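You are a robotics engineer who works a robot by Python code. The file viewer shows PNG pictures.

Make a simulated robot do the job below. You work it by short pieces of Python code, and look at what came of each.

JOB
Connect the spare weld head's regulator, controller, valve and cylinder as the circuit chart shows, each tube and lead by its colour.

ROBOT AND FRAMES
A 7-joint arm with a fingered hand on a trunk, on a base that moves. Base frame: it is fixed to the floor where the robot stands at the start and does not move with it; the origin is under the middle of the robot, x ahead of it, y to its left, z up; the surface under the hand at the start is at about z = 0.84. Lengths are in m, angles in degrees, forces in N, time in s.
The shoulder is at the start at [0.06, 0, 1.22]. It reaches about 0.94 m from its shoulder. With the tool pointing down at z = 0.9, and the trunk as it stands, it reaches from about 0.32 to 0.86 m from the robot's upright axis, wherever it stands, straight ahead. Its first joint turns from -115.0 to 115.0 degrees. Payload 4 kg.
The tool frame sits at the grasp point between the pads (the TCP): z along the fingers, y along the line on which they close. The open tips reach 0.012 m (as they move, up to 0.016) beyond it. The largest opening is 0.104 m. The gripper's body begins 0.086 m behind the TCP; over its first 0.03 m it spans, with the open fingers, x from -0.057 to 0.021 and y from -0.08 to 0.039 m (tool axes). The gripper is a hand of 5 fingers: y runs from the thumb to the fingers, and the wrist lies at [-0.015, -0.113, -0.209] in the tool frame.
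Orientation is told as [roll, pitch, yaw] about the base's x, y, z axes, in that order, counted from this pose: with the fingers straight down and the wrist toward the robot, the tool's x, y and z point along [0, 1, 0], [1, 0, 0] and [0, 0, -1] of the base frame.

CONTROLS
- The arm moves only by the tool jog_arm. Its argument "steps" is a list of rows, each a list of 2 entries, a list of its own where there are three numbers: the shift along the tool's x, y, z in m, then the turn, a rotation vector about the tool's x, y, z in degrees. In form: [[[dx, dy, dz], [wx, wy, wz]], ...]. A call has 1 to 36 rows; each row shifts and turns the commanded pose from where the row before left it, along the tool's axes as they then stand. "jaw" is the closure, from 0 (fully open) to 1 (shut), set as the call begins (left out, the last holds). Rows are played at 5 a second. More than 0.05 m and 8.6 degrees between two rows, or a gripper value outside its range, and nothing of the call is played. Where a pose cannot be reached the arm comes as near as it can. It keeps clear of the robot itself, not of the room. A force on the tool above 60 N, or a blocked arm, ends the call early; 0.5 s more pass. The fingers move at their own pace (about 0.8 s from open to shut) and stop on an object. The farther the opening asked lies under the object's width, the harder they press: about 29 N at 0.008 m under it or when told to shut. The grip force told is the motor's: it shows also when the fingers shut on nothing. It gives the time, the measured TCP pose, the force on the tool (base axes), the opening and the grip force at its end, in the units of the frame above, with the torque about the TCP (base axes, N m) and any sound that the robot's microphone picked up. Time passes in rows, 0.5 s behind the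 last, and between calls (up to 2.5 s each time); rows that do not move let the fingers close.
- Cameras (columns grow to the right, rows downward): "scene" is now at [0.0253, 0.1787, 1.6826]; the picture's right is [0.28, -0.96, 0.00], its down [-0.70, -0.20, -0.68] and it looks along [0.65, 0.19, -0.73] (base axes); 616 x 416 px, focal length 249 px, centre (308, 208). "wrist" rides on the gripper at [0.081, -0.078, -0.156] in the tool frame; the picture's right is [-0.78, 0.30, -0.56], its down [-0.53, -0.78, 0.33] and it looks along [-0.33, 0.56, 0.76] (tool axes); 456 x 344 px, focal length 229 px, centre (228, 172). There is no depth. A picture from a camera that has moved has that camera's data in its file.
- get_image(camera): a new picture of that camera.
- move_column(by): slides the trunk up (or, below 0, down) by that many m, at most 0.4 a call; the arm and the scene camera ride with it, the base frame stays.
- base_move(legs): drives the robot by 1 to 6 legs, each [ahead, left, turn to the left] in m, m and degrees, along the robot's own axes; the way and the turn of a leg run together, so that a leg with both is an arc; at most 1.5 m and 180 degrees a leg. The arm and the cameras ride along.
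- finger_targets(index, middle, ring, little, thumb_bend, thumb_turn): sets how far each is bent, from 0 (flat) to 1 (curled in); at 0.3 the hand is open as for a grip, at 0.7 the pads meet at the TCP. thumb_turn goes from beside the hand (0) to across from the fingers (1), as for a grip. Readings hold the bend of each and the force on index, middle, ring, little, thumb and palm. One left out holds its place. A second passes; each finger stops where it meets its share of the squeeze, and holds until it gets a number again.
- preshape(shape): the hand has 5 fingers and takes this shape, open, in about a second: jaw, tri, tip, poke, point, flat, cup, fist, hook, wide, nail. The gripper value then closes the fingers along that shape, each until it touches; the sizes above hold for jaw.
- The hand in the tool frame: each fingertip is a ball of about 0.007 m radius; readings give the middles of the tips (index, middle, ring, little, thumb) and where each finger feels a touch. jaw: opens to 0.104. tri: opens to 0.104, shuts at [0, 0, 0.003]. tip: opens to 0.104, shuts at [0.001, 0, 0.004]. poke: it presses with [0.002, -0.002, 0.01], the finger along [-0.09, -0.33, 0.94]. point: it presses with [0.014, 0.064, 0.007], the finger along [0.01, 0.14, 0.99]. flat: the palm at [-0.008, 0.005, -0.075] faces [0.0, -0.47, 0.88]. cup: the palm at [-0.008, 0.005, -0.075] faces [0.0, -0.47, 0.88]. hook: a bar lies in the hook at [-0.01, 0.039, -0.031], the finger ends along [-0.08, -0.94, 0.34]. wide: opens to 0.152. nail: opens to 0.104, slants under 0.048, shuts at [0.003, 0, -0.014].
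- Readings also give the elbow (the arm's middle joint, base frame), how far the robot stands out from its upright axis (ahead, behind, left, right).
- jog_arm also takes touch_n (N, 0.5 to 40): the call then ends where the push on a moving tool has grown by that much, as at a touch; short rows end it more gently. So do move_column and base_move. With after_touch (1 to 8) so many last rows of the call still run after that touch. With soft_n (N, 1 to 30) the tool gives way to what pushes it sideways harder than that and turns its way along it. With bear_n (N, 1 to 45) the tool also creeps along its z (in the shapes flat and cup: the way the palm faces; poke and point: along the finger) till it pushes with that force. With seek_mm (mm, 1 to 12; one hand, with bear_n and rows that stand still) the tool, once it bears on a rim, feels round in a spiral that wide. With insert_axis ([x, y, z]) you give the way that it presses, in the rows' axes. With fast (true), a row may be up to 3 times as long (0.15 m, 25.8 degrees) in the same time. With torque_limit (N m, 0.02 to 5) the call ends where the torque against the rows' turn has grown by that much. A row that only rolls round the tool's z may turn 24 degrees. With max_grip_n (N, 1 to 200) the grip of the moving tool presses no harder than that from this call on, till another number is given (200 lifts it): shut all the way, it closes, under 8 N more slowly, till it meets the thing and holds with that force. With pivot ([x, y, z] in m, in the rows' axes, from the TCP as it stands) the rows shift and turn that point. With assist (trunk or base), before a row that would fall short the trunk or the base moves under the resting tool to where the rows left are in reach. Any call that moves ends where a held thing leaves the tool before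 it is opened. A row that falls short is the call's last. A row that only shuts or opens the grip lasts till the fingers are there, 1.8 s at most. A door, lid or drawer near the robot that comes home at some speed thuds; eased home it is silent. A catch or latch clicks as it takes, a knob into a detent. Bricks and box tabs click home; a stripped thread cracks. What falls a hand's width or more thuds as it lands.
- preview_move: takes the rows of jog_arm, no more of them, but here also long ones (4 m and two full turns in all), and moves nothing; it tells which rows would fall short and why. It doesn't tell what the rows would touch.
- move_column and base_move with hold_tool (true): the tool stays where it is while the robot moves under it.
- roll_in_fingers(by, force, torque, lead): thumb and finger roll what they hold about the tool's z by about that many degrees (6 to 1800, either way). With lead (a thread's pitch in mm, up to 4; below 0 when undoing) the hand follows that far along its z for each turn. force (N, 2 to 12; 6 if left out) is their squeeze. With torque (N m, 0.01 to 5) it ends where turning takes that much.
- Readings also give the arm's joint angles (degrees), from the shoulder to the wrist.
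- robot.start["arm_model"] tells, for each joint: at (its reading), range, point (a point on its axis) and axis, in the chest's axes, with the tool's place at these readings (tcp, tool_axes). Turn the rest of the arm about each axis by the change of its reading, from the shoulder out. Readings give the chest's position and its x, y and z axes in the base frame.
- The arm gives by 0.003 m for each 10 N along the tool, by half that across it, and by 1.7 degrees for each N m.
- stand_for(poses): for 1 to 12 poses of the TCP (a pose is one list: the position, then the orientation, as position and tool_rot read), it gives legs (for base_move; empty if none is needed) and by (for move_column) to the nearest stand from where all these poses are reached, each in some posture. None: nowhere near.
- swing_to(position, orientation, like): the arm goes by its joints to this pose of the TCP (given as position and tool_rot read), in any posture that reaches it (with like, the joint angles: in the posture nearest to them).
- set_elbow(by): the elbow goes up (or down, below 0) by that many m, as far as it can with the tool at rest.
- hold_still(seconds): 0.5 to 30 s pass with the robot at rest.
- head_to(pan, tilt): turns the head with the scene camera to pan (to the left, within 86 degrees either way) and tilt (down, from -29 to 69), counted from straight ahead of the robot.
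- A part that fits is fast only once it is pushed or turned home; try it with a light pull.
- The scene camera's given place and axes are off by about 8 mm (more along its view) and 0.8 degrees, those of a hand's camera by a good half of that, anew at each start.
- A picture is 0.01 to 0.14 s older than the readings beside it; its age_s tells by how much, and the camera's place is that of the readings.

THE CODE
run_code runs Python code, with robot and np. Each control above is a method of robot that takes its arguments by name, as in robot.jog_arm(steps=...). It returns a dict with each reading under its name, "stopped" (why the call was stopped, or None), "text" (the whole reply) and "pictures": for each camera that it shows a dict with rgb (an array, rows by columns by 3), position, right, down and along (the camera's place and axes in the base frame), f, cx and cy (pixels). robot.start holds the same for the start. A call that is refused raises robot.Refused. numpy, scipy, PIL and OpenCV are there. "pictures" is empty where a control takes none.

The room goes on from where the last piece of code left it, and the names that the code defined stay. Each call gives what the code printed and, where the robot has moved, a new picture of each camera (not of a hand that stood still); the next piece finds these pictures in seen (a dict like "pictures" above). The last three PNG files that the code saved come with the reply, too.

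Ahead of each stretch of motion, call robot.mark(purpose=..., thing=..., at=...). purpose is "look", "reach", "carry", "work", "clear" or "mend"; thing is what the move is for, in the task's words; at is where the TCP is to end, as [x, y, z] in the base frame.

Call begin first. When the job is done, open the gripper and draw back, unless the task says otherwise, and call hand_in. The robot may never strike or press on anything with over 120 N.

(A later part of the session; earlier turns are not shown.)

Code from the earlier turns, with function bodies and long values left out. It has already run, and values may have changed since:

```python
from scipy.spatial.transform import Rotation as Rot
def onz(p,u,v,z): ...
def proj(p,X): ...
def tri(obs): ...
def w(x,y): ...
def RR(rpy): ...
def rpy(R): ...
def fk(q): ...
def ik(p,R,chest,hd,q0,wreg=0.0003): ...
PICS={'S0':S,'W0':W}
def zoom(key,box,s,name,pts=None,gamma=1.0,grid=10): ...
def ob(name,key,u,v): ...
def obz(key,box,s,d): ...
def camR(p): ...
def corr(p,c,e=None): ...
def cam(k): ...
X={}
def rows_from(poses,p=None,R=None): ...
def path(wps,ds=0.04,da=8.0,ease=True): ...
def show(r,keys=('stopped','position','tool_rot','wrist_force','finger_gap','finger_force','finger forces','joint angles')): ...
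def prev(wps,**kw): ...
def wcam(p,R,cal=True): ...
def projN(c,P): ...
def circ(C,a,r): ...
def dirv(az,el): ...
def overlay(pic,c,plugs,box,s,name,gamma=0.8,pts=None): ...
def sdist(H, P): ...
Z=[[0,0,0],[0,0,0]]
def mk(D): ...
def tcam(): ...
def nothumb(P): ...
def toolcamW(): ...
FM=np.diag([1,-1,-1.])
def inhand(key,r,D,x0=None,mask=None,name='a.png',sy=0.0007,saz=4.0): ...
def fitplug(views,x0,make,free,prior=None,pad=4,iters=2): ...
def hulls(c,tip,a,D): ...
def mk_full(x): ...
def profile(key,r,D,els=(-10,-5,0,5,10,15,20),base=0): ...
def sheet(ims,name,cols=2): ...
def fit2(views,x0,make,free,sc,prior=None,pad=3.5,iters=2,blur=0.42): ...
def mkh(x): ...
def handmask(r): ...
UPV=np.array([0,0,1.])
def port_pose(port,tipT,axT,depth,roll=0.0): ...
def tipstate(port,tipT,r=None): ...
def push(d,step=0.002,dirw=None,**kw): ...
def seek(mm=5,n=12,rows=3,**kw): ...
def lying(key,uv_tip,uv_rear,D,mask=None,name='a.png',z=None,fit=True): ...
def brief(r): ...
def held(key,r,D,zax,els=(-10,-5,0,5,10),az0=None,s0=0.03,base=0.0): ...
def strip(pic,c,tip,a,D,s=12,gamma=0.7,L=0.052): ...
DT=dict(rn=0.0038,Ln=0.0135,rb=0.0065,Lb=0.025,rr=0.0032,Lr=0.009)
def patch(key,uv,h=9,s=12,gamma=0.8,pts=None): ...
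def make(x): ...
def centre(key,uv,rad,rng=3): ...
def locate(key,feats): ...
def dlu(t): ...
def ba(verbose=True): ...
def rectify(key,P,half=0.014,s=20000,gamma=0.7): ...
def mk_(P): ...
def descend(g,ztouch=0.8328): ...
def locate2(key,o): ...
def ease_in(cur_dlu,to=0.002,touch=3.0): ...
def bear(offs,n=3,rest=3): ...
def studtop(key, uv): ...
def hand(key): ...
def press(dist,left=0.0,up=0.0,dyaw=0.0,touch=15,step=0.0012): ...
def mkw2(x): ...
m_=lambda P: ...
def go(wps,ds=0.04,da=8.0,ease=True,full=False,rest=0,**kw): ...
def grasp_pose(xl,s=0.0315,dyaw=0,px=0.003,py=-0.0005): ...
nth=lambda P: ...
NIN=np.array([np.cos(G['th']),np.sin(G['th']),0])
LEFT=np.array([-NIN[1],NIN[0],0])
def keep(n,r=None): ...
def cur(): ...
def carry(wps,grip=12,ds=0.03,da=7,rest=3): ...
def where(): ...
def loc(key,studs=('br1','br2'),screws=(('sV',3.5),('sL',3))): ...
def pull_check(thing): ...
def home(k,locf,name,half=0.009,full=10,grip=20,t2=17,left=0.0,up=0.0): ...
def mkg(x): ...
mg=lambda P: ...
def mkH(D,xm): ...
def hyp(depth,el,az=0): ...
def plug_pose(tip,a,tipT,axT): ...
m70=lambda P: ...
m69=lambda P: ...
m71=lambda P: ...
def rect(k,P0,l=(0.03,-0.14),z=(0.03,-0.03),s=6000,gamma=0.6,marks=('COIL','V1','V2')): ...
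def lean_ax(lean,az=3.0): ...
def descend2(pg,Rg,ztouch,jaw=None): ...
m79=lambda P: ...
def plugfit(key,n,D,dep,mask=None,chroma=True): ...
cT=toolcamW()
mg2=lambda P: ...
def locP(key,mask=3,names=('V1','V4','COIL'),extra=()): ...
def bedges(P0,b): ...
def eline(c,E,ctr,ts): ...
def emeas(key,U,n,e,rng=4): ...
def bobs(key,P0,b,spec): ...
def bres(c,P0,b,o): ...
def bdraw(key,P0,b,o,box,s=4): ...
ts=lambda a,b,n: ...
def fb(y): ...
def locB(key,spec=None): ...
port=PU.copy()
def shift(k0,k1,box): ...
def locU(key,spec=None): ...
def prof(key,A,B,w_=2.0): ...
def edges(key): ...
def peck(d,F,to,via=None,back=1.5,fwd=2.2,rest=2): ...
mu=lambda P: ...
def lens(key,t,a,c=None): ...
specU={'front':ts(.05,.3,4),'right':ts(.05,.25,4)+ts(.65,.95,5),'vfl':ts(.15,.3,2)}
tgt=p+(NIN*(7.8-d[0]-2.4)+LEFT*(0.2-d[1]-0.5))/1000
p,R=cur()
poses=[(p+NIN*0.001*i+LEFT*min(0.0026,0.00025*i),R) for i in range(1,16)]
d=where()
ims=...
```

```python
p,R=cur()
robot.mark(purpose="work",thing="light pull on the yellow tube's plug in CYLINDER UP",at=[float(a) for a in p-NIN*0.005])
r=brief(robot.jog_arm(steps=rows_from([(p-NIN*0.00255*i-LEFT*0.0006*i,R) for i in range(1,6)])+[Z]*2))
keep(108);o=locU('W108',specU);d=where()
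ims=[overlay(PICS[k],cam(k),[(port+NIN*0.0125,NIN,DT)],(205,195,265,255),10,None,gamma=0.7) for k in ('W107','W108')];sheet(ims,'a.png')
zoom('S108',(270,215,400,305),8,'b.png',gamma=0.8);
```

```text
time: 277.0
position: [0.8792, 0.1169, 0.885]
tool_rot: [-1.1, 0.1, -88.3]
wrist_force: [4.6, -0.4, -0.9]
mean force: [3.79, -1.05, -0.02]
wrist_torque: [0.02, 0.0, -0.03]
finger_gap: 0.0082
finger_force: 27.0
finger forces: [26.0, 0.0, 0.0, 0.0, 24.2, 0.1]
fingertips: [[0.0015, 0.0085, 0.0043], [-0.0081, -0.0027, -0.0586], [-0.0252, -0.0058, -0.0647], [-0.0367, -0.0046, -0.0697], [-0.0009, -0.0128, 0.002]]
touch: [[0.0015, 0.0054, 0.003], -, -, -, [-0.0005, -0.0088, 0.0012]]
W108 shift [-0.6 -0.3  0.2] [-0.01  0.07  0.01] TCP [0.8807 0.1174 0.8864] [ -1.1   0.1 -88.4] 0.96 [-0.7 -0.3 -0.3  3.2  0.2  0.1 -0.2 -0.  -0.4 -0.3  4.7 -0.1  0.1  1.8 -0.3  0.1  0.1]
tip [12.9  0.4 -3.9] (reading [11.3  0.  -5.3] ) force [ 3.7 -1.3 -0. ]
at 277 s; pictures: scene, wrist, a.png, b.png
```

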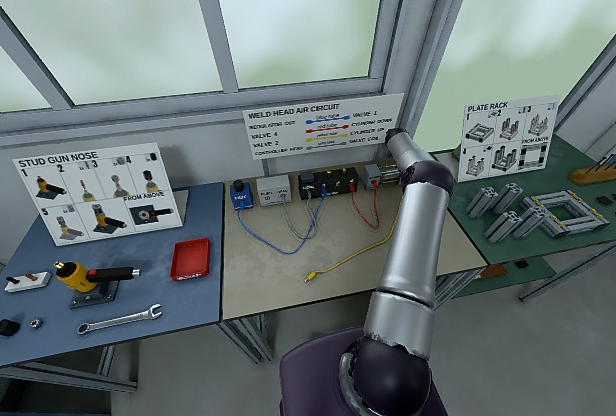

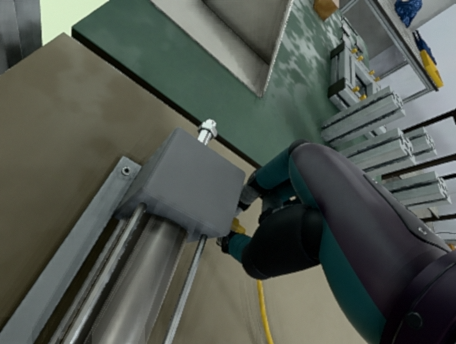

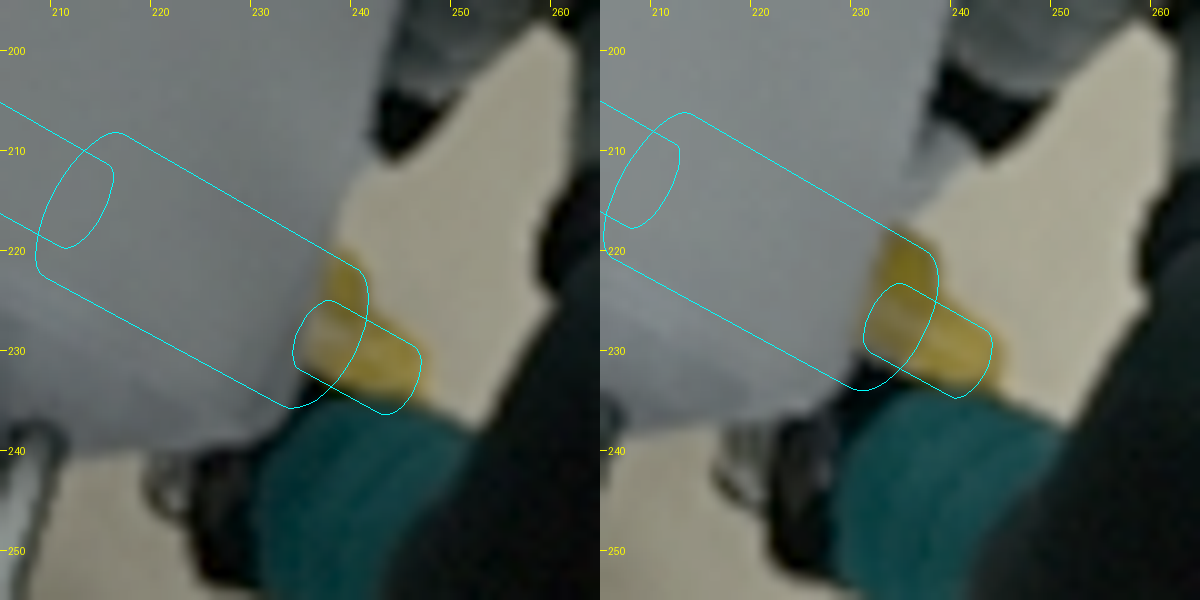

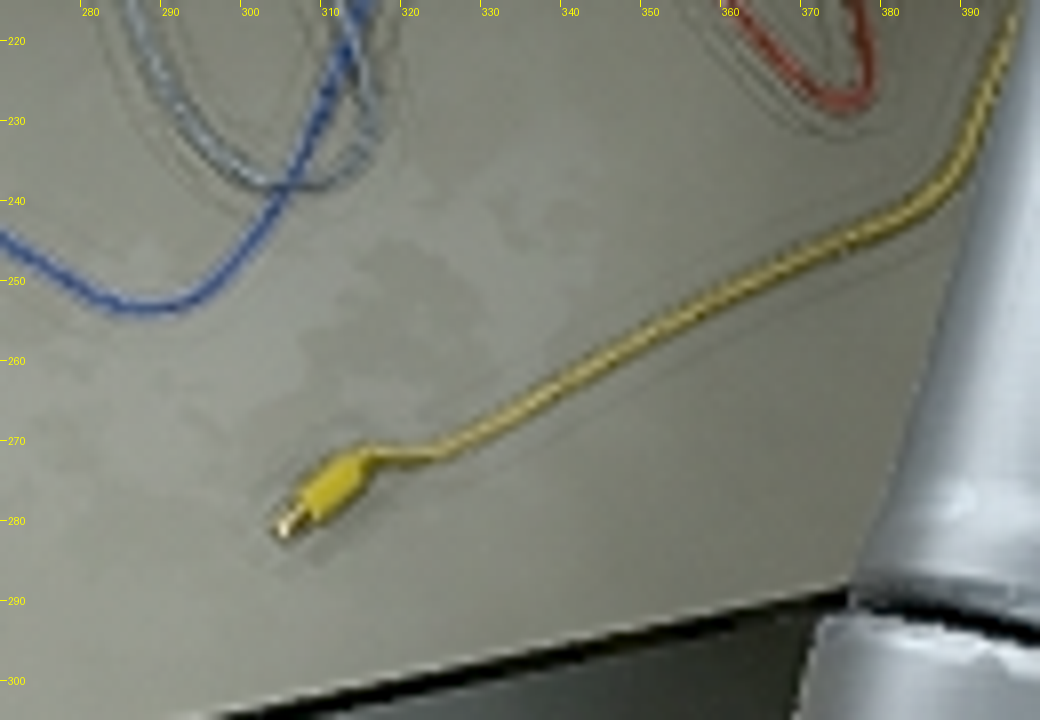

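```python
cS=cam('S108')
t=onz(cS,304.3,282,0.8465);b=onz(cS,316,271.3,0.8465);az=np.degrees(np.arctan2(*(t-b)[[1,0]]));print(t,b,az,np.linalg.norm(t-b))
axP=lean_ax(0,2.0);tipP=np.array([0.001,-0.0005,0.0047])+0.0315*axP
def rolled(tip,a,tipT,axT,roll):
    p_,R_=plug_pose(tip,a,tipT,axT);R2=Rot.from_rotvec(np.array(a)*np.radians(roll)).as_matrix()@R_
    return np.array(tip)-R2@tipT,R2
pg,Rg=rolled(t,dirv(az-3,0),tipP,axP,-2.5);print(pg,rpy(Rg),'thumb-index dz',(Rg@[0,-0.04,0])[2])
p,R=cur()
wps=[(p+[-0.008,0,0.024],R),(p+[-0.09,0.04,0.045],[0,0,-72]),(np.array([0.63,0.38,0.925]),[0,0,-12]),(pg+[0,0,0.028],Rg)]
pV,RV=port_pose(np.r_[X['V2'][:2],0.885],tipP,axP,0.015)
prev(wps);prev(wps+[(pg,Rg),(np.array([0.64,0.46,0.9]),[0,0,-25]),(pV,RV)],ds=0.3,da=60)
```

```text
[0.5295 0.585  0.8465] [0.5598 0.5439 0.8465] 126.41500748216201 0.051002292192634656
[0.5476 0.558  0.8512] [ 0.0873 -2.4985 31.4131] thumb-index dz -0.0017437126245243777
17 every row is in reach
fingertips at the last pose, as now bent (base frame): [[0.549, 0.562, 0.875], [0.543, 0.547, 0.937], [0.549, 0.53, 0.943], [0.555, 0.52, 0.948], [0.532, 0.548, 0.876]]
6 every row is in reach
fingertips at the last pose, as now bent (base frame): [[0.863, 0.4, 0.885], [0.852, 0.41, 0.948], [0.835, 0.413, 0.954], [0.823, 0.412, 0.959], [0.859, 0.421, 0.887]]
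at 277 s; pictures: scene, wrist
```

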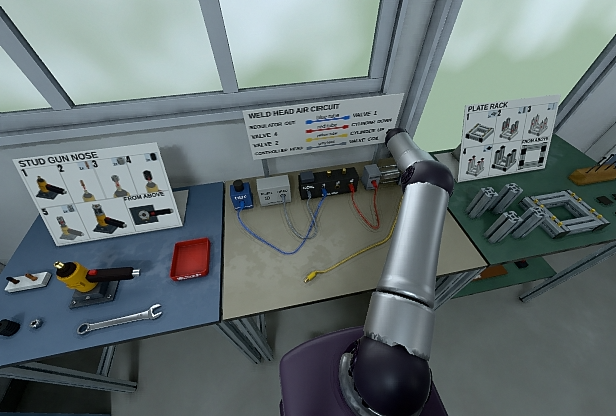

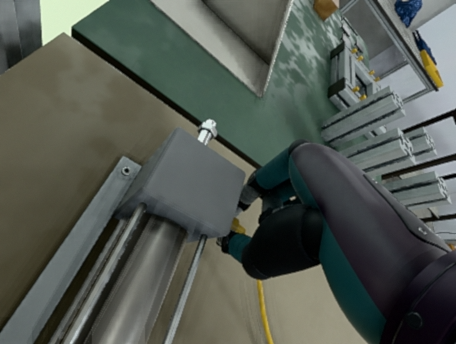

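```python
robot.mark(purpose="clear",thing="yellow tube's plug in CYLINDER UP",at=[float(a) for a in wps[0][0]])
r=robot.jog_arm(steps=[Z],jaw=0.77)
robot.mark(purpose="reach",thing="yellow tube's second plug",at=[float(a) for a in pg])
r=go(wps,rest=1)
keep(109)
```

```text
18 rows stopped: None | position: [0.5436, 0.5559, 0.8775] | tool_rot: [-0.1, -2.8, 31.4] | wrist_force: [0.0, 0.5, 0.0] | finger_gap: 0.0239 | finger_force: 0.0 | finger forces: [0.0, 0.0, 0.1, 0.0, 0.2, 0.0] | joint angles: [66.4, 57.6, 64.3, 146.6, -148.1, 33.2, 90.9]
at 284 s; pictures: scene, wrist
```

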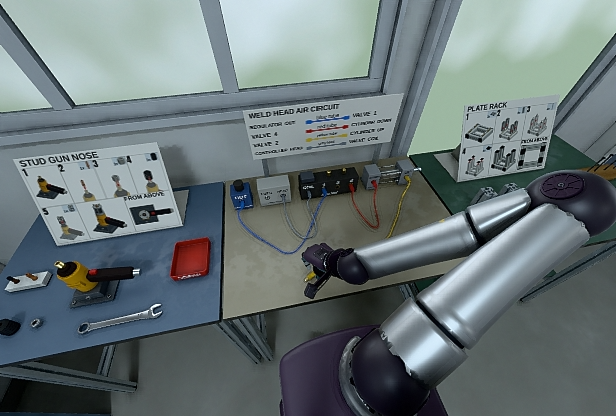

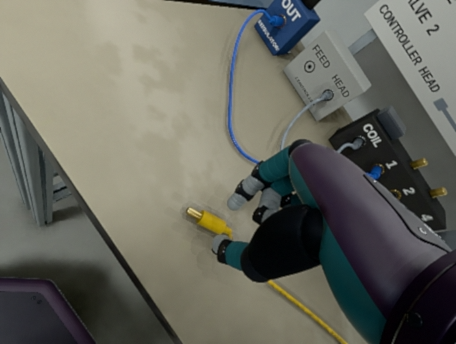

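```python
print(r['elbow'],r['text'].split('elbow')[1][:200])
xl=lying('W109',(188,210.5),(232,233),DT,mask=lambda P:P[:,1]<232.5,name='a.png')
pg,Rg=rolled(xl[:3],dirv(xl[3],0),tipP,axP,-2.5);print(pg,rpy(Rg),cur()[0])
```

```text
[0.3851, 0.2201, 1.3103] : [0.3851, 0.2201, 1.3103]
joints allow a turn about the tool's z of: [100.0, -320.0]
trunk travel left (down, up): [-0.702, 0.288]
robot x, y, heading: [0.1866, 0.481, 4.4]
stands out: [0.408, 0.276,
clicked [  0.5315   0.5832   0.847  124.8105   0.    ] len 0.0512
fit [  0.5312   0.5834   0.847  124.8278   0.    ] 113
[0.55   0.5568 0.8517] [ 0.0873 -2.4985 32.8259] [0.5436 0.5567 0.8779]
at 284 s; pictures: a.png
```

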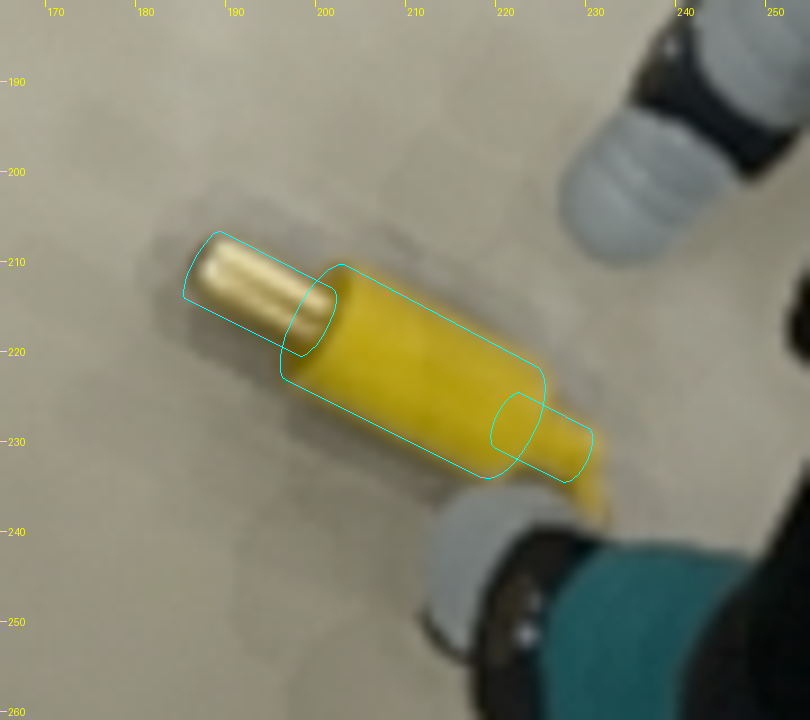

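```python
tipP=np.array([0.001,-0.0012,0.0047])+0.0315*axP
pg,Rg=rolled(xl[:3],dirv(xl[3],0),tipP,axP,-2.5)
r=descend2(pg,Rg,0.852)
keep(110);c=cam('W110');print(cur()[0],pg)
overlay(PICS['W110'],c,[mk(DT)(xl)],(180,185,260,260),11,'a.png');
```

```text
time: 285.8
position: [0.549, 0.5573, 0.853]
tool_rot: [0.3, -2.2, 32.9]
wrist_force: [0.2, 0.0, 0.3]
wrist_torque: [0.01, 0.01, 0.0]
finger_gap: 0.0247
finger_force: 0.1
finger forces: [0.0, 0.0, 0.0, 0.0, 0.1, 0.1]
fingertips: [[0.0001, 0.019, 0.0045], [-0.0087, -0.0039, -0.0481], [-0.0253, -0.0078, -0.0552], [-0.0361, -0.009, -0.0604], [0.0004, -0.02, 0.0024]]
stopped in row 9: the force on the tool changed by as much as was asked; the commanded pose now lies on the row's line, as far along as the tool got
[0.5505 0.5571 0.8535] [0.5506 0.5572 0.8517]
at 286 s; pictures: scene, wrist, a.png
```

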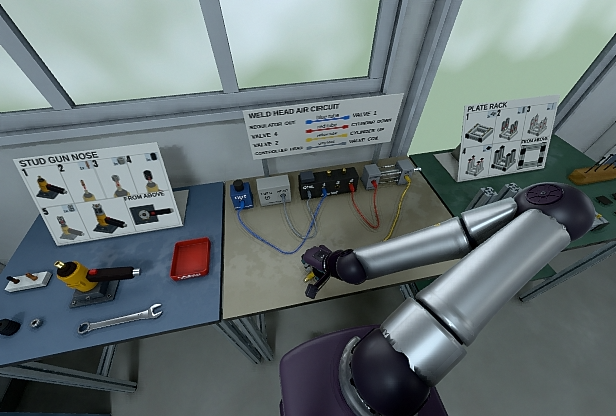

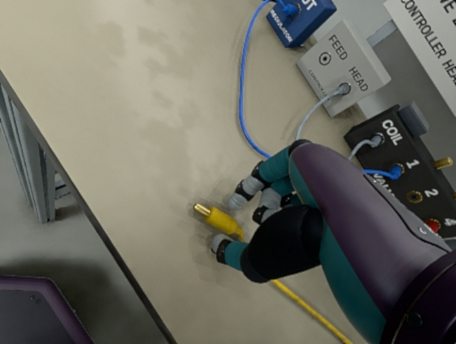

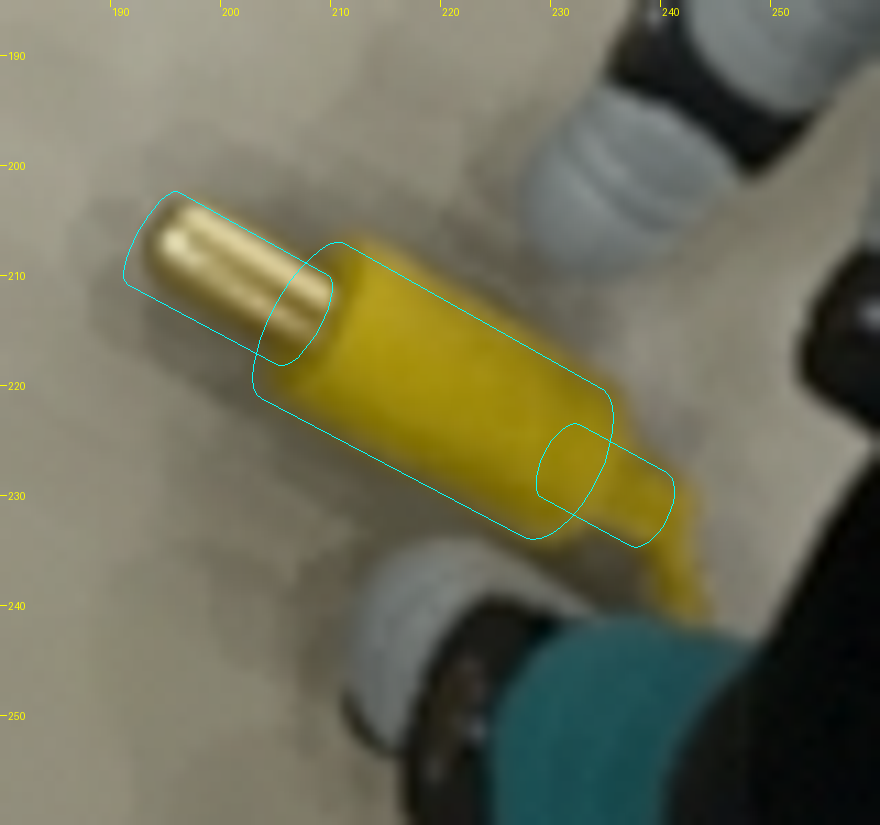

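```python
r=brief(robot.jog_arm(steps=[[[0,0,0.001],[0,0,0]],Z],bear_n=3.5))
r=brief(robot.jog_arm(steps=[Z]*2,jaw=1.0,max_grip_n=7,bear_n=3.5))
keep(111);print(cur()[0])
out=held('W111',r,DT,-0.0045,els=(0,));t,a=out[0]
overlay(PICS['W111'],cT,[(t,a,DT)],(180,185,260,260),11,'a.png');print(lens('W111',t,a))
```

```text
time: 286.5
position: [0.549, 0.5557, 0.8528]
tool_rot: [0.3, -2.3, 32.9]
wrist_force: [-0.6, -0.6, 7.2]
wrist_torque: [-0.07, 0.13, -0.02]
finger_gap: 0.0253
finger_force: 0.1
finger forces: [0.1, 0.0, 0.1, 0.0, 6.8, 0.1]
fingertips: [[0.0001, 0.019, 0.0045], [-0.0087, -0.0039, -0.0481], [-0.0253, -0.0078, -0.0552], [-0.0361, -0.009, -0.0604], [0.0004, -0.02, 0.0024]]
touch: [-, -, -, -, [0.0043, -0.0226, 0.0121]]
time: 288.3
position: [0.5502, 0.5559, 0.8527]
tool_rot: [0.3, -2.3, 32.9]
wrist_force: [0.7, 0.5, 2.7]
mean force: [-0.21, 0.08, 2.25]
wrist_torque: [-0.03, 0.05, -0.04]
finger_gap: 0.005
finger_force: 7.3
finger forces: [8.1, 0.1, 0.1, 0.0, 9.1, 0.0]
fingertips: [[0.0013, 0.0102, 0.0042], [-0.0089, -0.0043, -0.0531], [-0.0242, -0.0076, -0.0618], [-0.0355, -0.0079, -0.0662], [0.0005, -0.0124, 0.0042]]
touch: [[0.0009, 0.0053, 0.0051], -, -, -, [0.0011, -0.0093, 0.0051]]
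[0.5506 0.5576 0.8533]
mid [ 0.0009  0.0011 -0.0042] az of pinch 2.0 touch [[0.0009, 0.0053, 0.0051], None, None, None, [0.0011, -0.0093, 0.0051]]
[ 0.0323  0.0028 -0.0045  3.0159  0.    ] [ 0.0331  0.0045 -0.0045] 190
(array([-0.7 ,  0.49,  0.38, -0.19]), np.float64(0.51), np.float64(-0.63))
at 288 s; pictures: scene, wrist, a.png
```

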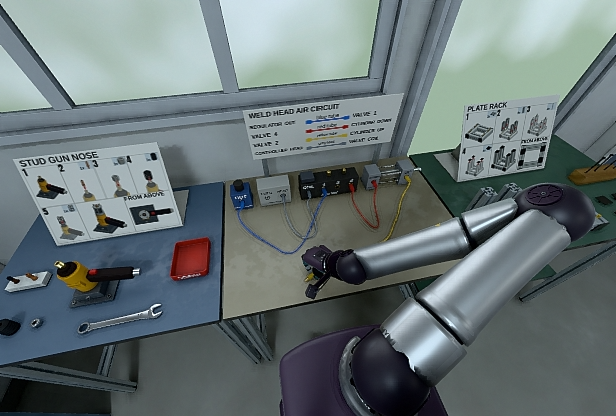

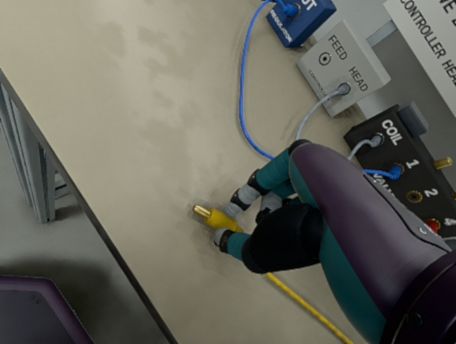

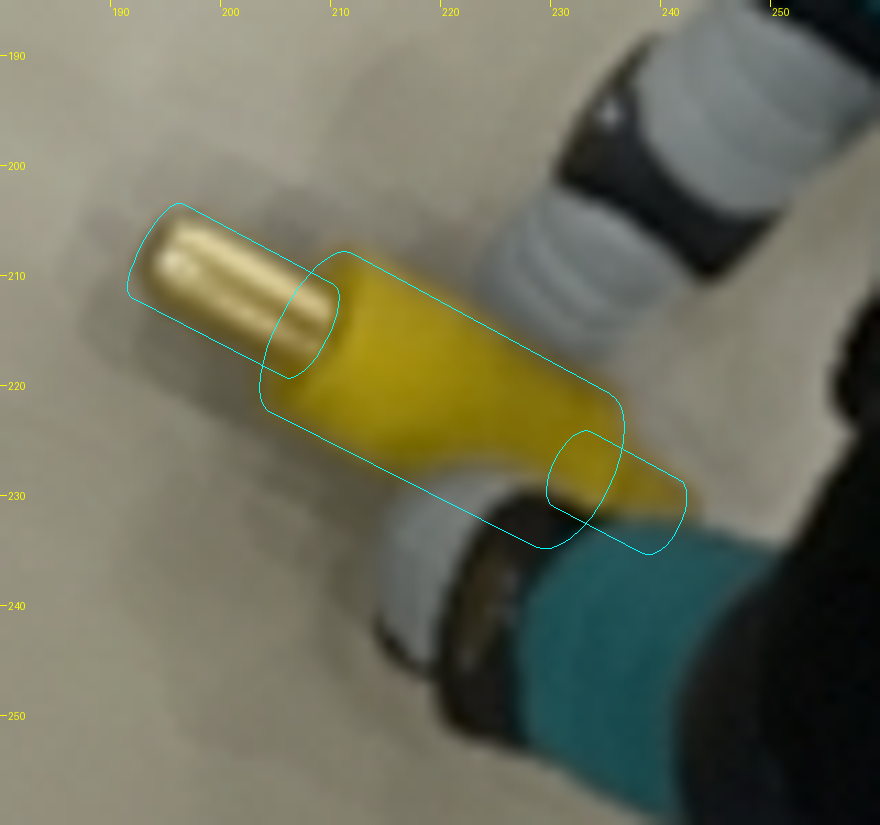

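```python
port=np.r_[X['V2'][:2],0.885];D_=DT
tipT=FM@np.array([0.0336,0.004,-0.0055]);axT=FM@dirv(2.5,0.5)
p_,R_=port_pose(port,tipT,axT,-0.03);print(p_,rpy(R_))
wps=[(np.array([0.59,0.52,0.895]),[0,-1,12]),(np.array([0.68,0.43,0.903]),[0,0,-45]),(p_+[-0.045,-0.003,0.004],[0,0,rpy(R_)[2]+6]),(p_,R_)]
prev(wps,ds=0.03,da=7)
robot.mark(purpose="carry",thing="yellow tube's second plug to VALVE 2",at=[float(a) for a in port_pose(port,tipT,axT,0.012)[0]])
r=carry(wps,grip=14,ds=0.03,da=7,rest=3)
keep(112);loc('W112',screws=())
out=held('W112',r,DT,-0.0055,els=(-3,0,3));t,a=out[0];print(lens('W112',t,a))
overlay(PICS['W112'],cT,[(t,a,DT)],(180,185,260,260),11,'a.png');
```

```text
[0.8191 0.4043 0.8908] [ -0.5005   0.     -88.6556]
20 every row is in reach
fingertips at the last pose, as now bent (base frame): [[0.819, 0.394, 0.886], [0.81, 0.408, 0.944], [0.795, 0.41, 0.952], [0.783, 0.411, 0.958], [0.818, 0.417, 0.886]]
time: 289.6
position: [0.5526, 0.5538, 0.8686]
tool_rot: [0.3, -2.1, 31.7]
wrist_force: [0.4, 0.3, 0.5]
wrist_torque: [0.0, 0.0, 0.01]
finger_gap: 0.0001
finger_force: 13.2
finger forces: [0.0, 0.0, 0.0, 0.1, 0.0, 0.1]
fingertips: [[0.0022, 0.0029, 0.0033], [-0.0092, -0.0031, -0.0476], [-0.0249, -0.0072, -0.0553], [-0.0362, -0.0081, -0.062], [-0.0037, -0.0052, 0.0025]]
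stopped in row 4: the held thing left the tool; the commanded pose is now the measured one
['br1'] W112 shift [ 0.   0.2 -0.3] [0.03 0.07 0.05] TCP [0.5528 0.5562 0.8687] [ 0.3 -2.3 31.7] [array([-0.4, -0.1])]
mid [-0.0008  0.0011 -0.0029] az of pinch 36.1 touch None
[ 0.0479 -0.0006 -0.0055 43.384  -3.    ] [ 0.034   0.0323 -0.008 ] 200
[ 0.0488 -0.0005 -0.0055 43.2768  0.    ] [ 0.0348  0.0329 -0.0055] 207
[ 0.0499 -0.0005 -0.0055 43.1358  3.    ] [ 0.0356  0.0335 -0.0029] 216
(array([ 1.68,  1.14,  0.99, -1.26]), np.float64(-2.94), np.float64(-2.32))
at 290 s; pictures: scene, wrist, a.png
```

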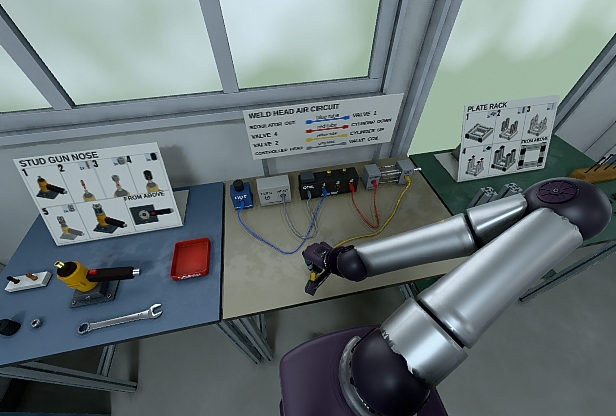

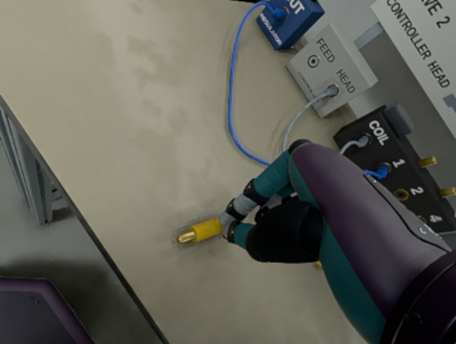

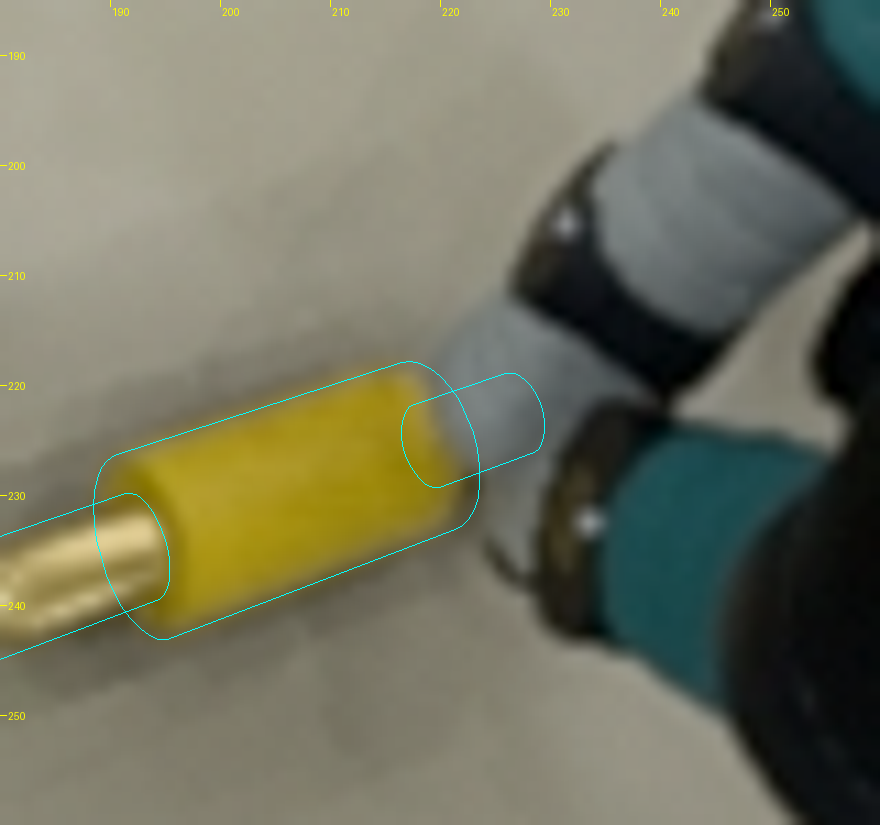

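```python
xl=lying('W112',(178.5,240),(228,223.5),DT,mask=lambda P:P[:,0]<217,name='a.png')
ims=[zoom(k,(280,170,430,310),4,None,gamma=0.8) for k in ('S108','S112')];sheet(ims,'b.png')
print(cur()[0]);zoom('W112',(150,170,360,330),5,'c.png',gamma=0.7);
```

```text
clicked [  0.5145   0.5664   0.847  163.9877   0.    ] len 0.0519
fit [  0.5148   0.5662   0.847  166.0028   0.    ] 88
[0.5528 0.5562 0.8687]
at 290 s; pictures: a.png, b.png, c.png
```

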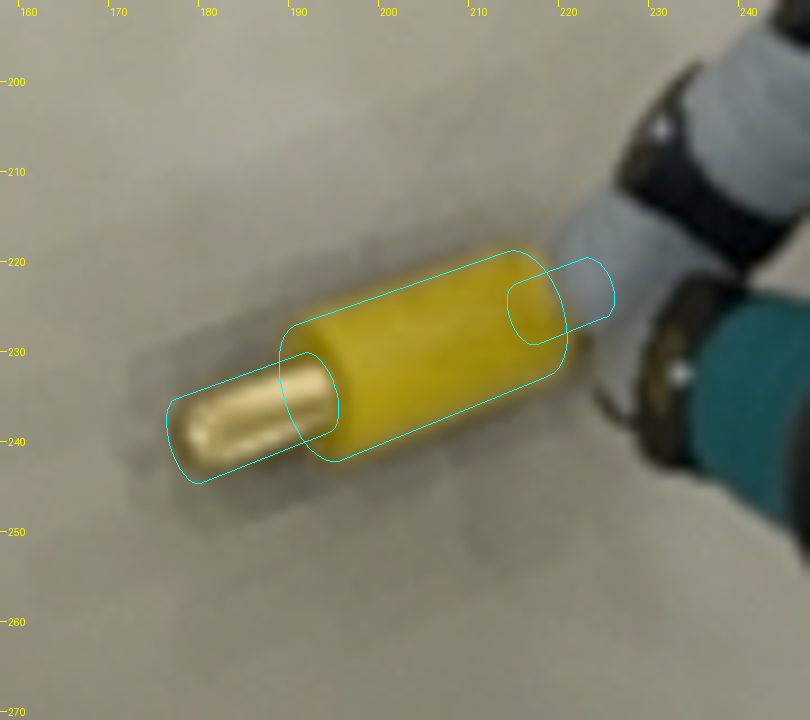

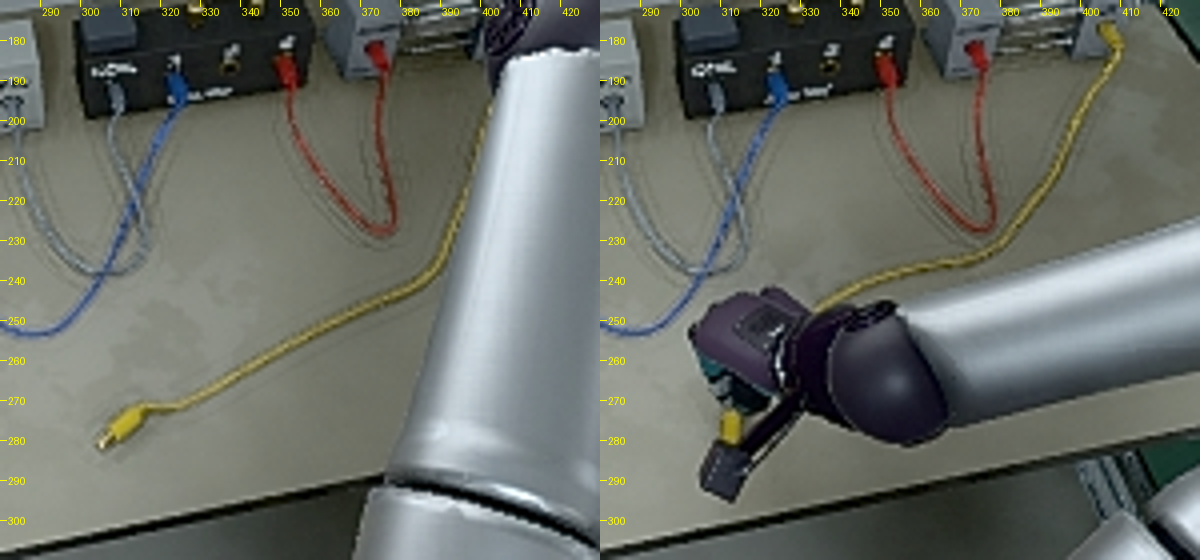

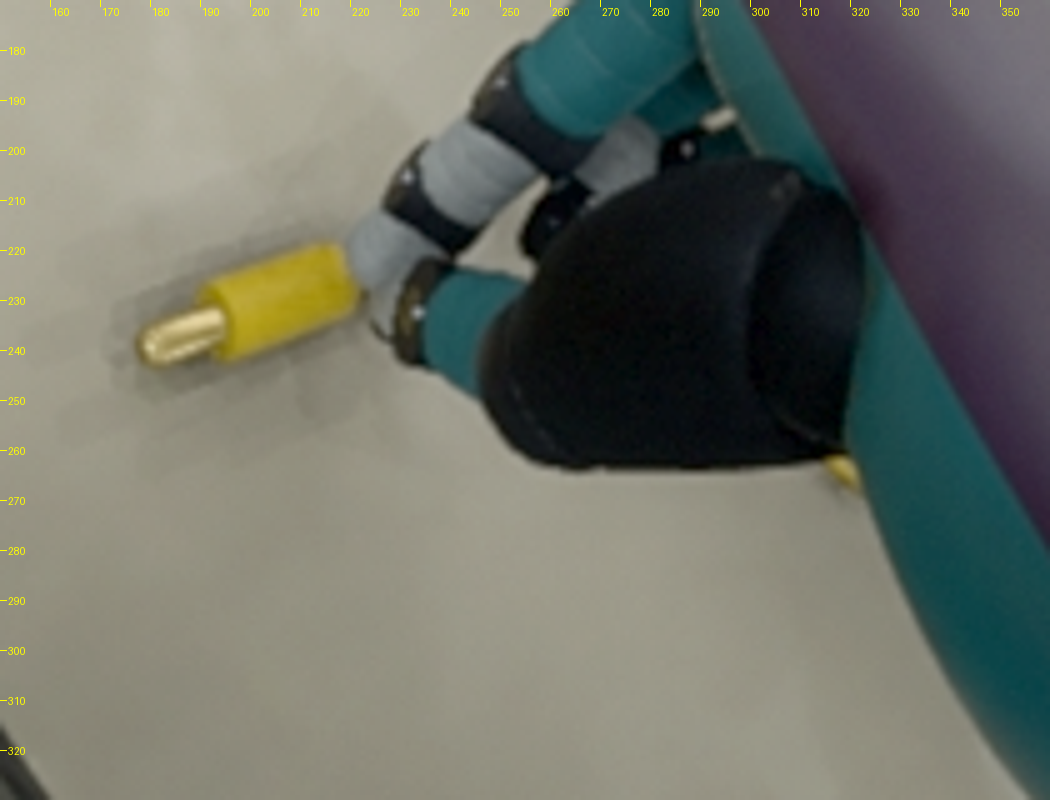

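```python
axP=lean_ax(6,2.0);tipP=np.array([0.001,-0.0015,0.0055])+0.030*axP
pg,Rg=plug_pose(xl[:3],dirv(xl[3],0),tipP,axP);print(pg,rpy(Rg))
wps=[(pg+[0,0,0.02],Rg)]
pV,RV=port_pose(port,tipP,axP,0.015)
prev(wps,da=7);prev(wps+[(pg,Rg),(np.array([0.60,0.52,0.9]),[6,0,30]),(np.array([0.68,0.43,0.9]),[6,0,-40]),(pV,RV)],ds=0.1,da=20)
```

```text
[0.5458 0.56   0.8524] [ 6.0036  0.     74.0138]
8 every row is in reach
fingertips at the last pose, as now bent (base frame): [[0.543, 0.562, 0.869], [0.557, 0.551, 0.922], [0.572, 0.543, 0.928], [0.583, 0.539, 0.932], [0.547, 0.553, 0.87]]
12 every row is in reach
fingertips at the last pose, as now bent (base frame): [[0.867, 0.404, 0.888], [0.85, 0.411, 0.941], [0.833, 0.413, 0.947], [0.822, 0.414, 0.951], [0.861, 0.412, 0.888]]
at 291 s; pictures: scene, wrist
```

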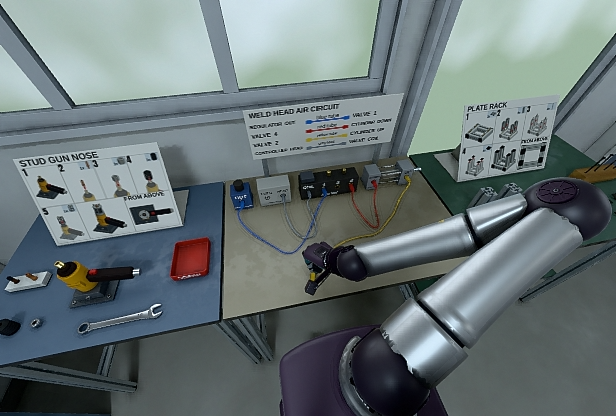

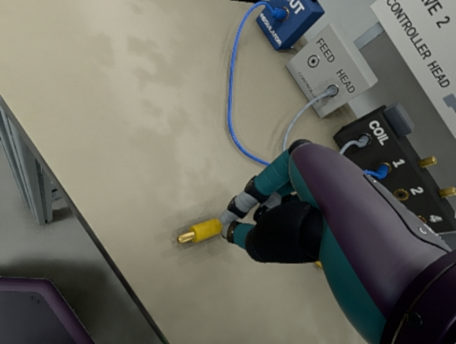

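```python
robot.mark(purpose="mend",thing="yellow tube's second plug, slipped back onto the bench",at=[float(a) for a in pg])
r=go(wps,da=7,jaw=0.77,rest=1);print(r['elbow'])
keep(113)
c=cam('W113');u0=proj(c,xl[:3]);u1=proj(c,xl[:3]-dirv(xl[3],0)*0.048)
xl=lying('W113',u0,u1,DT,mask=lambda P:P[:,1]<232.5,name='a.png')
pg,Rg=plug_pose(xl[:3],dirv(xl[3],0),tipP,axP);print(pg,rpy(Rg),cur()[0])
```

```text
9 rows stopped: None | position: [0.5442, 0.5589, 0.8735] | tool_rot: [5.8, 0.0, 73.9] | wrist_force: [0.0, -0.4, 1.1] | finger_gap: 0.0234 | finger_force: 0.0 | finger forces: [0.0, 0.1, 0.0, 0.0, 0.2, 0.0] | joint angles: [45.9, 40.9, 37.5, 128.4, -142.6, -23.3, 61.6]
[0.4192, 0.3278, 1.3888]
clicked [  0.5148   0.5662   0.847  166.0028   0.    ] len 0.048
fit [  0.5143   0.5668   0.847  166.2233   0.    ] 99
[0.5454 0.5607 0.8524] [ 6.0036 -0.     74.2342] [0.5444 0.5605 0.8731]
at 293 s; pictures: scene, wrist, a.png
```

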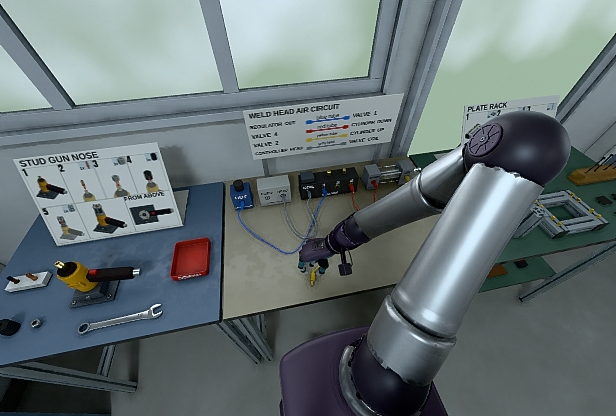

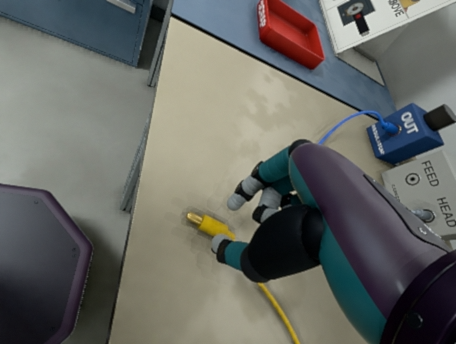

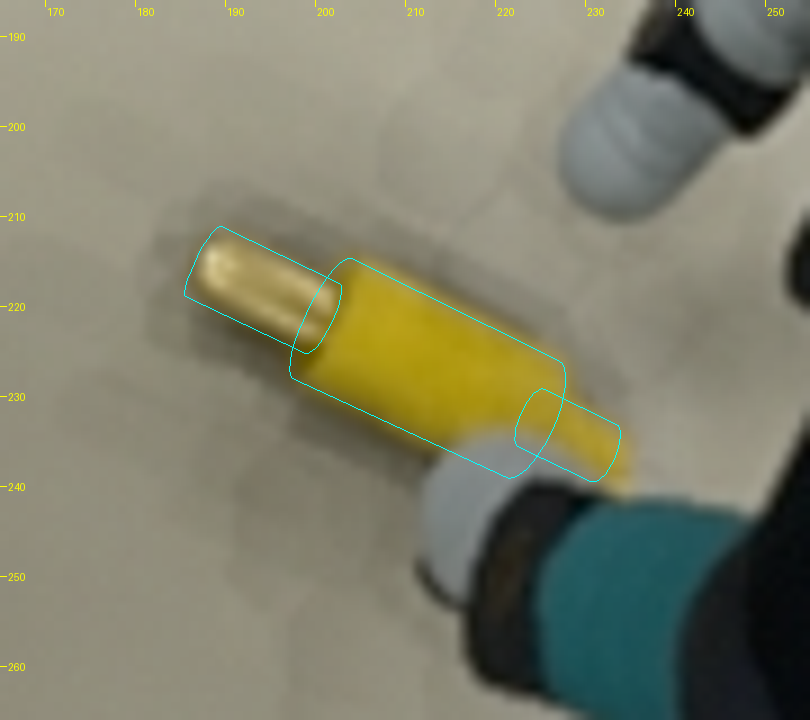

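```python
r=descend2(pg,Rg,0.8525)
keep(114);print(cur()[0],pg)
r=brief(robot.jog_arm(steps=[Z]*2,jaw=1.0,max_grip_n=7,bear_n=3))
keep(115);print(cur()[0])
out=held('W115',r,DT,-0.0058,els=(0,),base=-6);t,a=out[0];print(lens('W115',t,a))
ims=[zoom('W114',(180,185,260,260),7.5,None),overlay(PICS['W115'],cT,[(t,a,DT)],(180,185,260,260),7.5,None)];sheet(ims,'a.png')
```

```text
time: 294.9
position: [0.5451, 0.5603, 0.8517]
tool_rot: [6.3, 0.1, 74.4]
wrist_force: [0.8, 0.4, 0.5]
wrist_torque: [0.0, -0.03, -0.02]
finger_gap: 0.0233
finger_force: 0.0
finger forces: [0.0, 0.0, 0.1, 0.0, 0.0, 0.0]
fingertips: [[-0.0004, 0.0201, 0.003], [-0.0092, -0.0031, -0.0476], [-0.0251, -0.0071, -0.0556], [-0.0362, -0.0081, -0.062], [-0.0006, -0.0205, 0.0031]]
stopped in row 8: the force on the tool changed by as much as was asked; the commanded pose now lies on the row's line, as far along as the tool got
[0.5465 0.5602 0.8528] [0.5454 0.5607 0.8524]
time: 296.8
position: [0.5454, 0.5601, 0.8515]
tool_rot: [6.3, 0.1, 74.4]
wrist_force: [-0.2, 0.5, 3.2]
mean force: [0.65, -0.01, 3.19]
wrist_torque: [0.01, 0.01, 0.0]
finger_gap: 0.0071
finger_force: 7.2
finger forces: [9.7, 0.0, 0.1, 0.1, 7.3, 0.0]
fingertips: [[0.0016, 0.0098, 0.0042], [-0.0088, -0.004, -0.0544], [-0.0245, -0.0072, -0.0634], [-0.0363, -0.0086, -0.0686], [0.0, -0.0126, 0.0028]]
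touch: [[0.0017, 0.0074, 0.0059], -, -, -, [0.0006, -0.0077, 0.0048]]
[0.5467 0.5599 0.8527]
mid [ 0.0008  0.0014 -0.0035] az of pinch 4.1 touch [[0.0017, 0.0074, 0.0059], None, None, None, [0.0006, -0.0077, 0.0048]]
[ 0.03    0.0008 -0.0058  3.7028 -6.    ] [ 0.0305  0.0027 -0.0089] 142
(array([-0.78,  0.22,  0.  ,  0.86]), np.float64(1.65), np.float64(0.75))
at 297 s; pictures: scene, wrist, a.png
```

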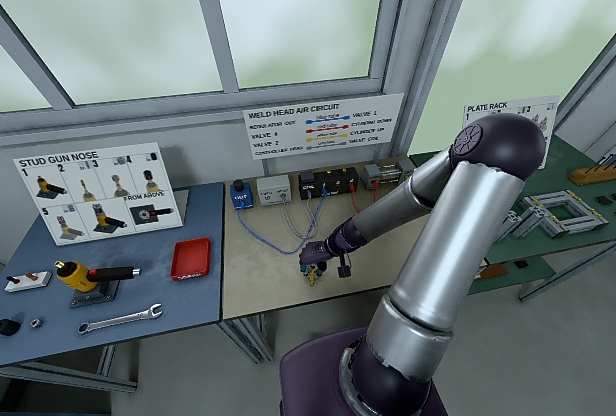

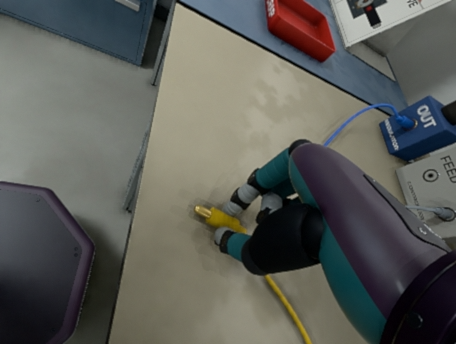

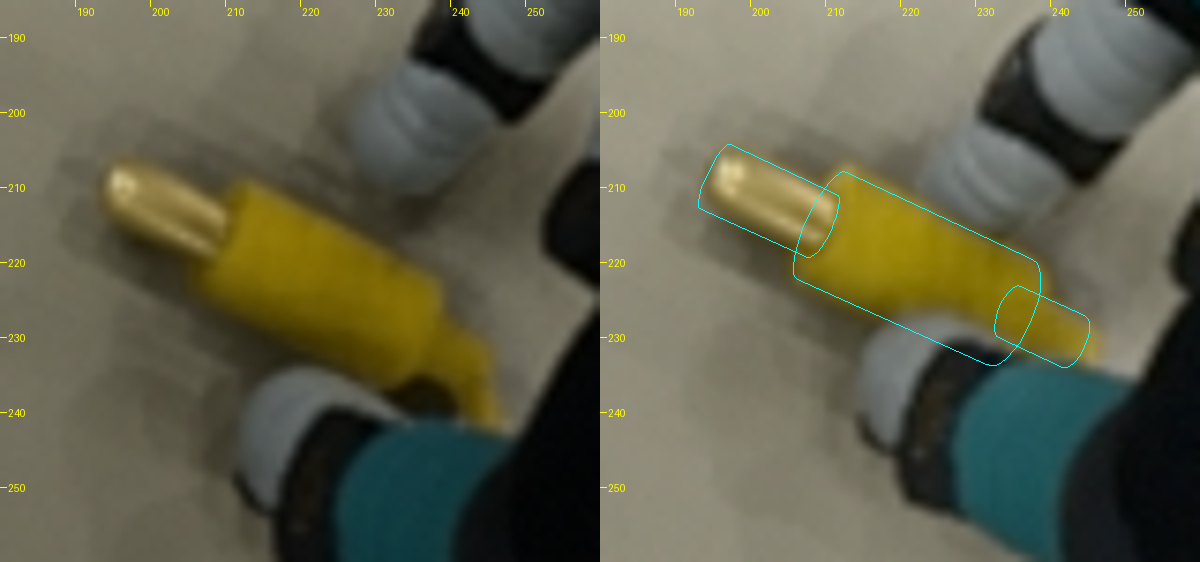

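```python
tipT=FM@np.array([0.0305,0.0027,-0.0087]);axT=FM@dirv(3.2,-6)
p_,R_=port_pose(port,tipT,axT,-0.03);print(p_,rpy(R_))
wps=[(np.array([0.575,0.535,0.89]),[6,0,50]),(np.array([0.63,0.475,0.903]),[6,0,0]),(np.array([0.70,0.42,0.903]),[6,0,-52]),(p_+[-0.04,-0.003,0.004],[6,0,rpy(R_)[2]+6]),(p_,R_)]
prev(wps,ds=0.03,da=7.5)
robot.mark(purpose="carry",thing="yellow tube's second plug to VALVE 2",at=[float(a) for a in port_pose(port,tipT,axT,0.012)[0]])
r=carry(wps,grip=9,ds=0.03,da=7.5,rest=3)
keep(116)
```

```text
[0.8213 0.4061 0.8905] [  6.0093   0.     -89.3381]
24 every row is in reach
fingertips at the last pose, as now bent (base frame): [[0.822, 0.394, 0.887], [0.804, 0.407, 0.944], [0.789, 0.411, 0.951], [0.776, 0.412, 0.954], [0.819, 0.417, 0.888]]
time: 302.7
position: [0.8196, 0.4025, 0.8906]
tool_rot: [5.9, -0.3, -89.6]
wrist_force: [0.3, 0.5, -0.8]
mean force: [0.16, -0.18, -0.39]
wrist_torque: [-0.01, 0.02, 0.02]
finger_gap: 0.0069
finger_force: 9.0
finger forces: [8.7, 0.0, 0.0, 0.0, 8.7, 0.1]
fingertips: [[0.0011, 0.0107, 0.0044], [-0.0083, -0.0021, -0.0585], [-0.0246, -0.0047, -0.0655], [-0.0374, -0.0054, -0.0707], [-0.0004, -0.0119, 0.0022]]
touch: [[0.0005, 0.0058, 0.0049], -, -, -, [-0.0003, -0.0069, 0.0038]]
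at 303 s; pictures: scene, wrist
```

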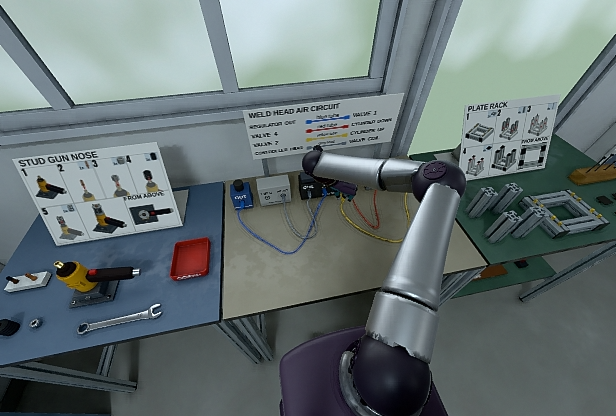

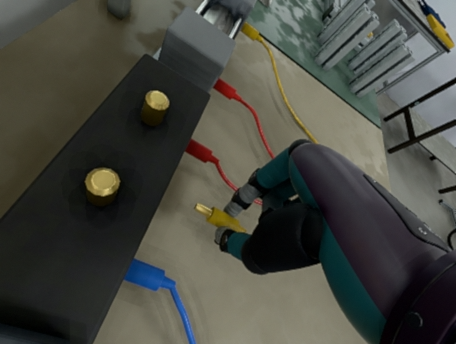

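```python
loc('W116',screws=())
out=held('W116',r,DT,-0.0055,els=(-3,0,3,6),base=-6)
for el,(t,a) in out.items():print(el,lens('W116',t,a))
t,a=out[0];tipT,axT=FM@t,FM@a;d=where()
print('thumb',shift('W115','W116',(217,231,236,250)),'index',shift('W115','W116',(231,194,252,213)))
c=cam('W116')
for n in ('V1','V4'):print(n,plugfit('W116',n,DT,0.0125,9))
ims=[zoom('W115',(180,185,260,260),7.5,None),overlay(PICS['W116'],cT,[(t,a,DT)],(180,185,260,260),7.5,None)];sheet(ims,'a.png')
```

```text
['br1', 'br2'] W116 shift [ 0.9  0.9 -0.4] [ 0.09 -0.06  0.  ] TCP [0.8214 0.4035 0.8905] [  5.9  -0.3 -89.4] [array([-0.7, -0.2]), array([0.2, 0.5])]
mid [ 0.0004  0.0006 -0.0033] az of pinch 3.8 touch [[0.0005, 0.0058, 0.0049], None, None, None, [-0.0003, -0.0069, 0.0038]]
[ 0.0301  0.0009 -0.0055 -1.724  -9.    ] [ 0.0301 -0.     -0.0102] 146
[ 0.0303  0.0009 -0.0055 -0.3835 -6.    ] [ 0.0304  0.0007 -0.0087] 148
[ 0.0304  0.0008 -0.0055  0.9563 -3.    ] [ 0.0307  0.0013 -0.0071] 154
[ 0.0306  0.0008 -0.0055  2.3047  0.    ] [ 0.0309  0.0021 -0.0055] 162
-3 (array([-1.05, -0.08,  0.11, -0.18]), np.float64(0.87), np.float64(-0.2))
0 (array([-1.01,  0.11,  0.33, -0.08]), np.float64(0.93), np.float64(-0.3))
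3 (array([-1.08,  0.24,  0.49,  0.05]), np.float64(1.12), np.float64(-0.32))
6 (array([-1.26,  0.31,  0.56,  0.19]), np.float64(1.45), np.float64(-0.24))
tip [-30.3  -4.6   0.1] (reading [-32.1  -5.6   0.1] ) force [ 0.1 -0.2 -0.4]
thumb (array([ 0.25, -1.25]), 0.84) index (array([ 0.875, -0.25 ]), 0.86)
V1 (array([ 1.04, -0.35]), 255)
V4 (array([1.13, 1.06]), 177)
at 303 s; pictures: a.png
```

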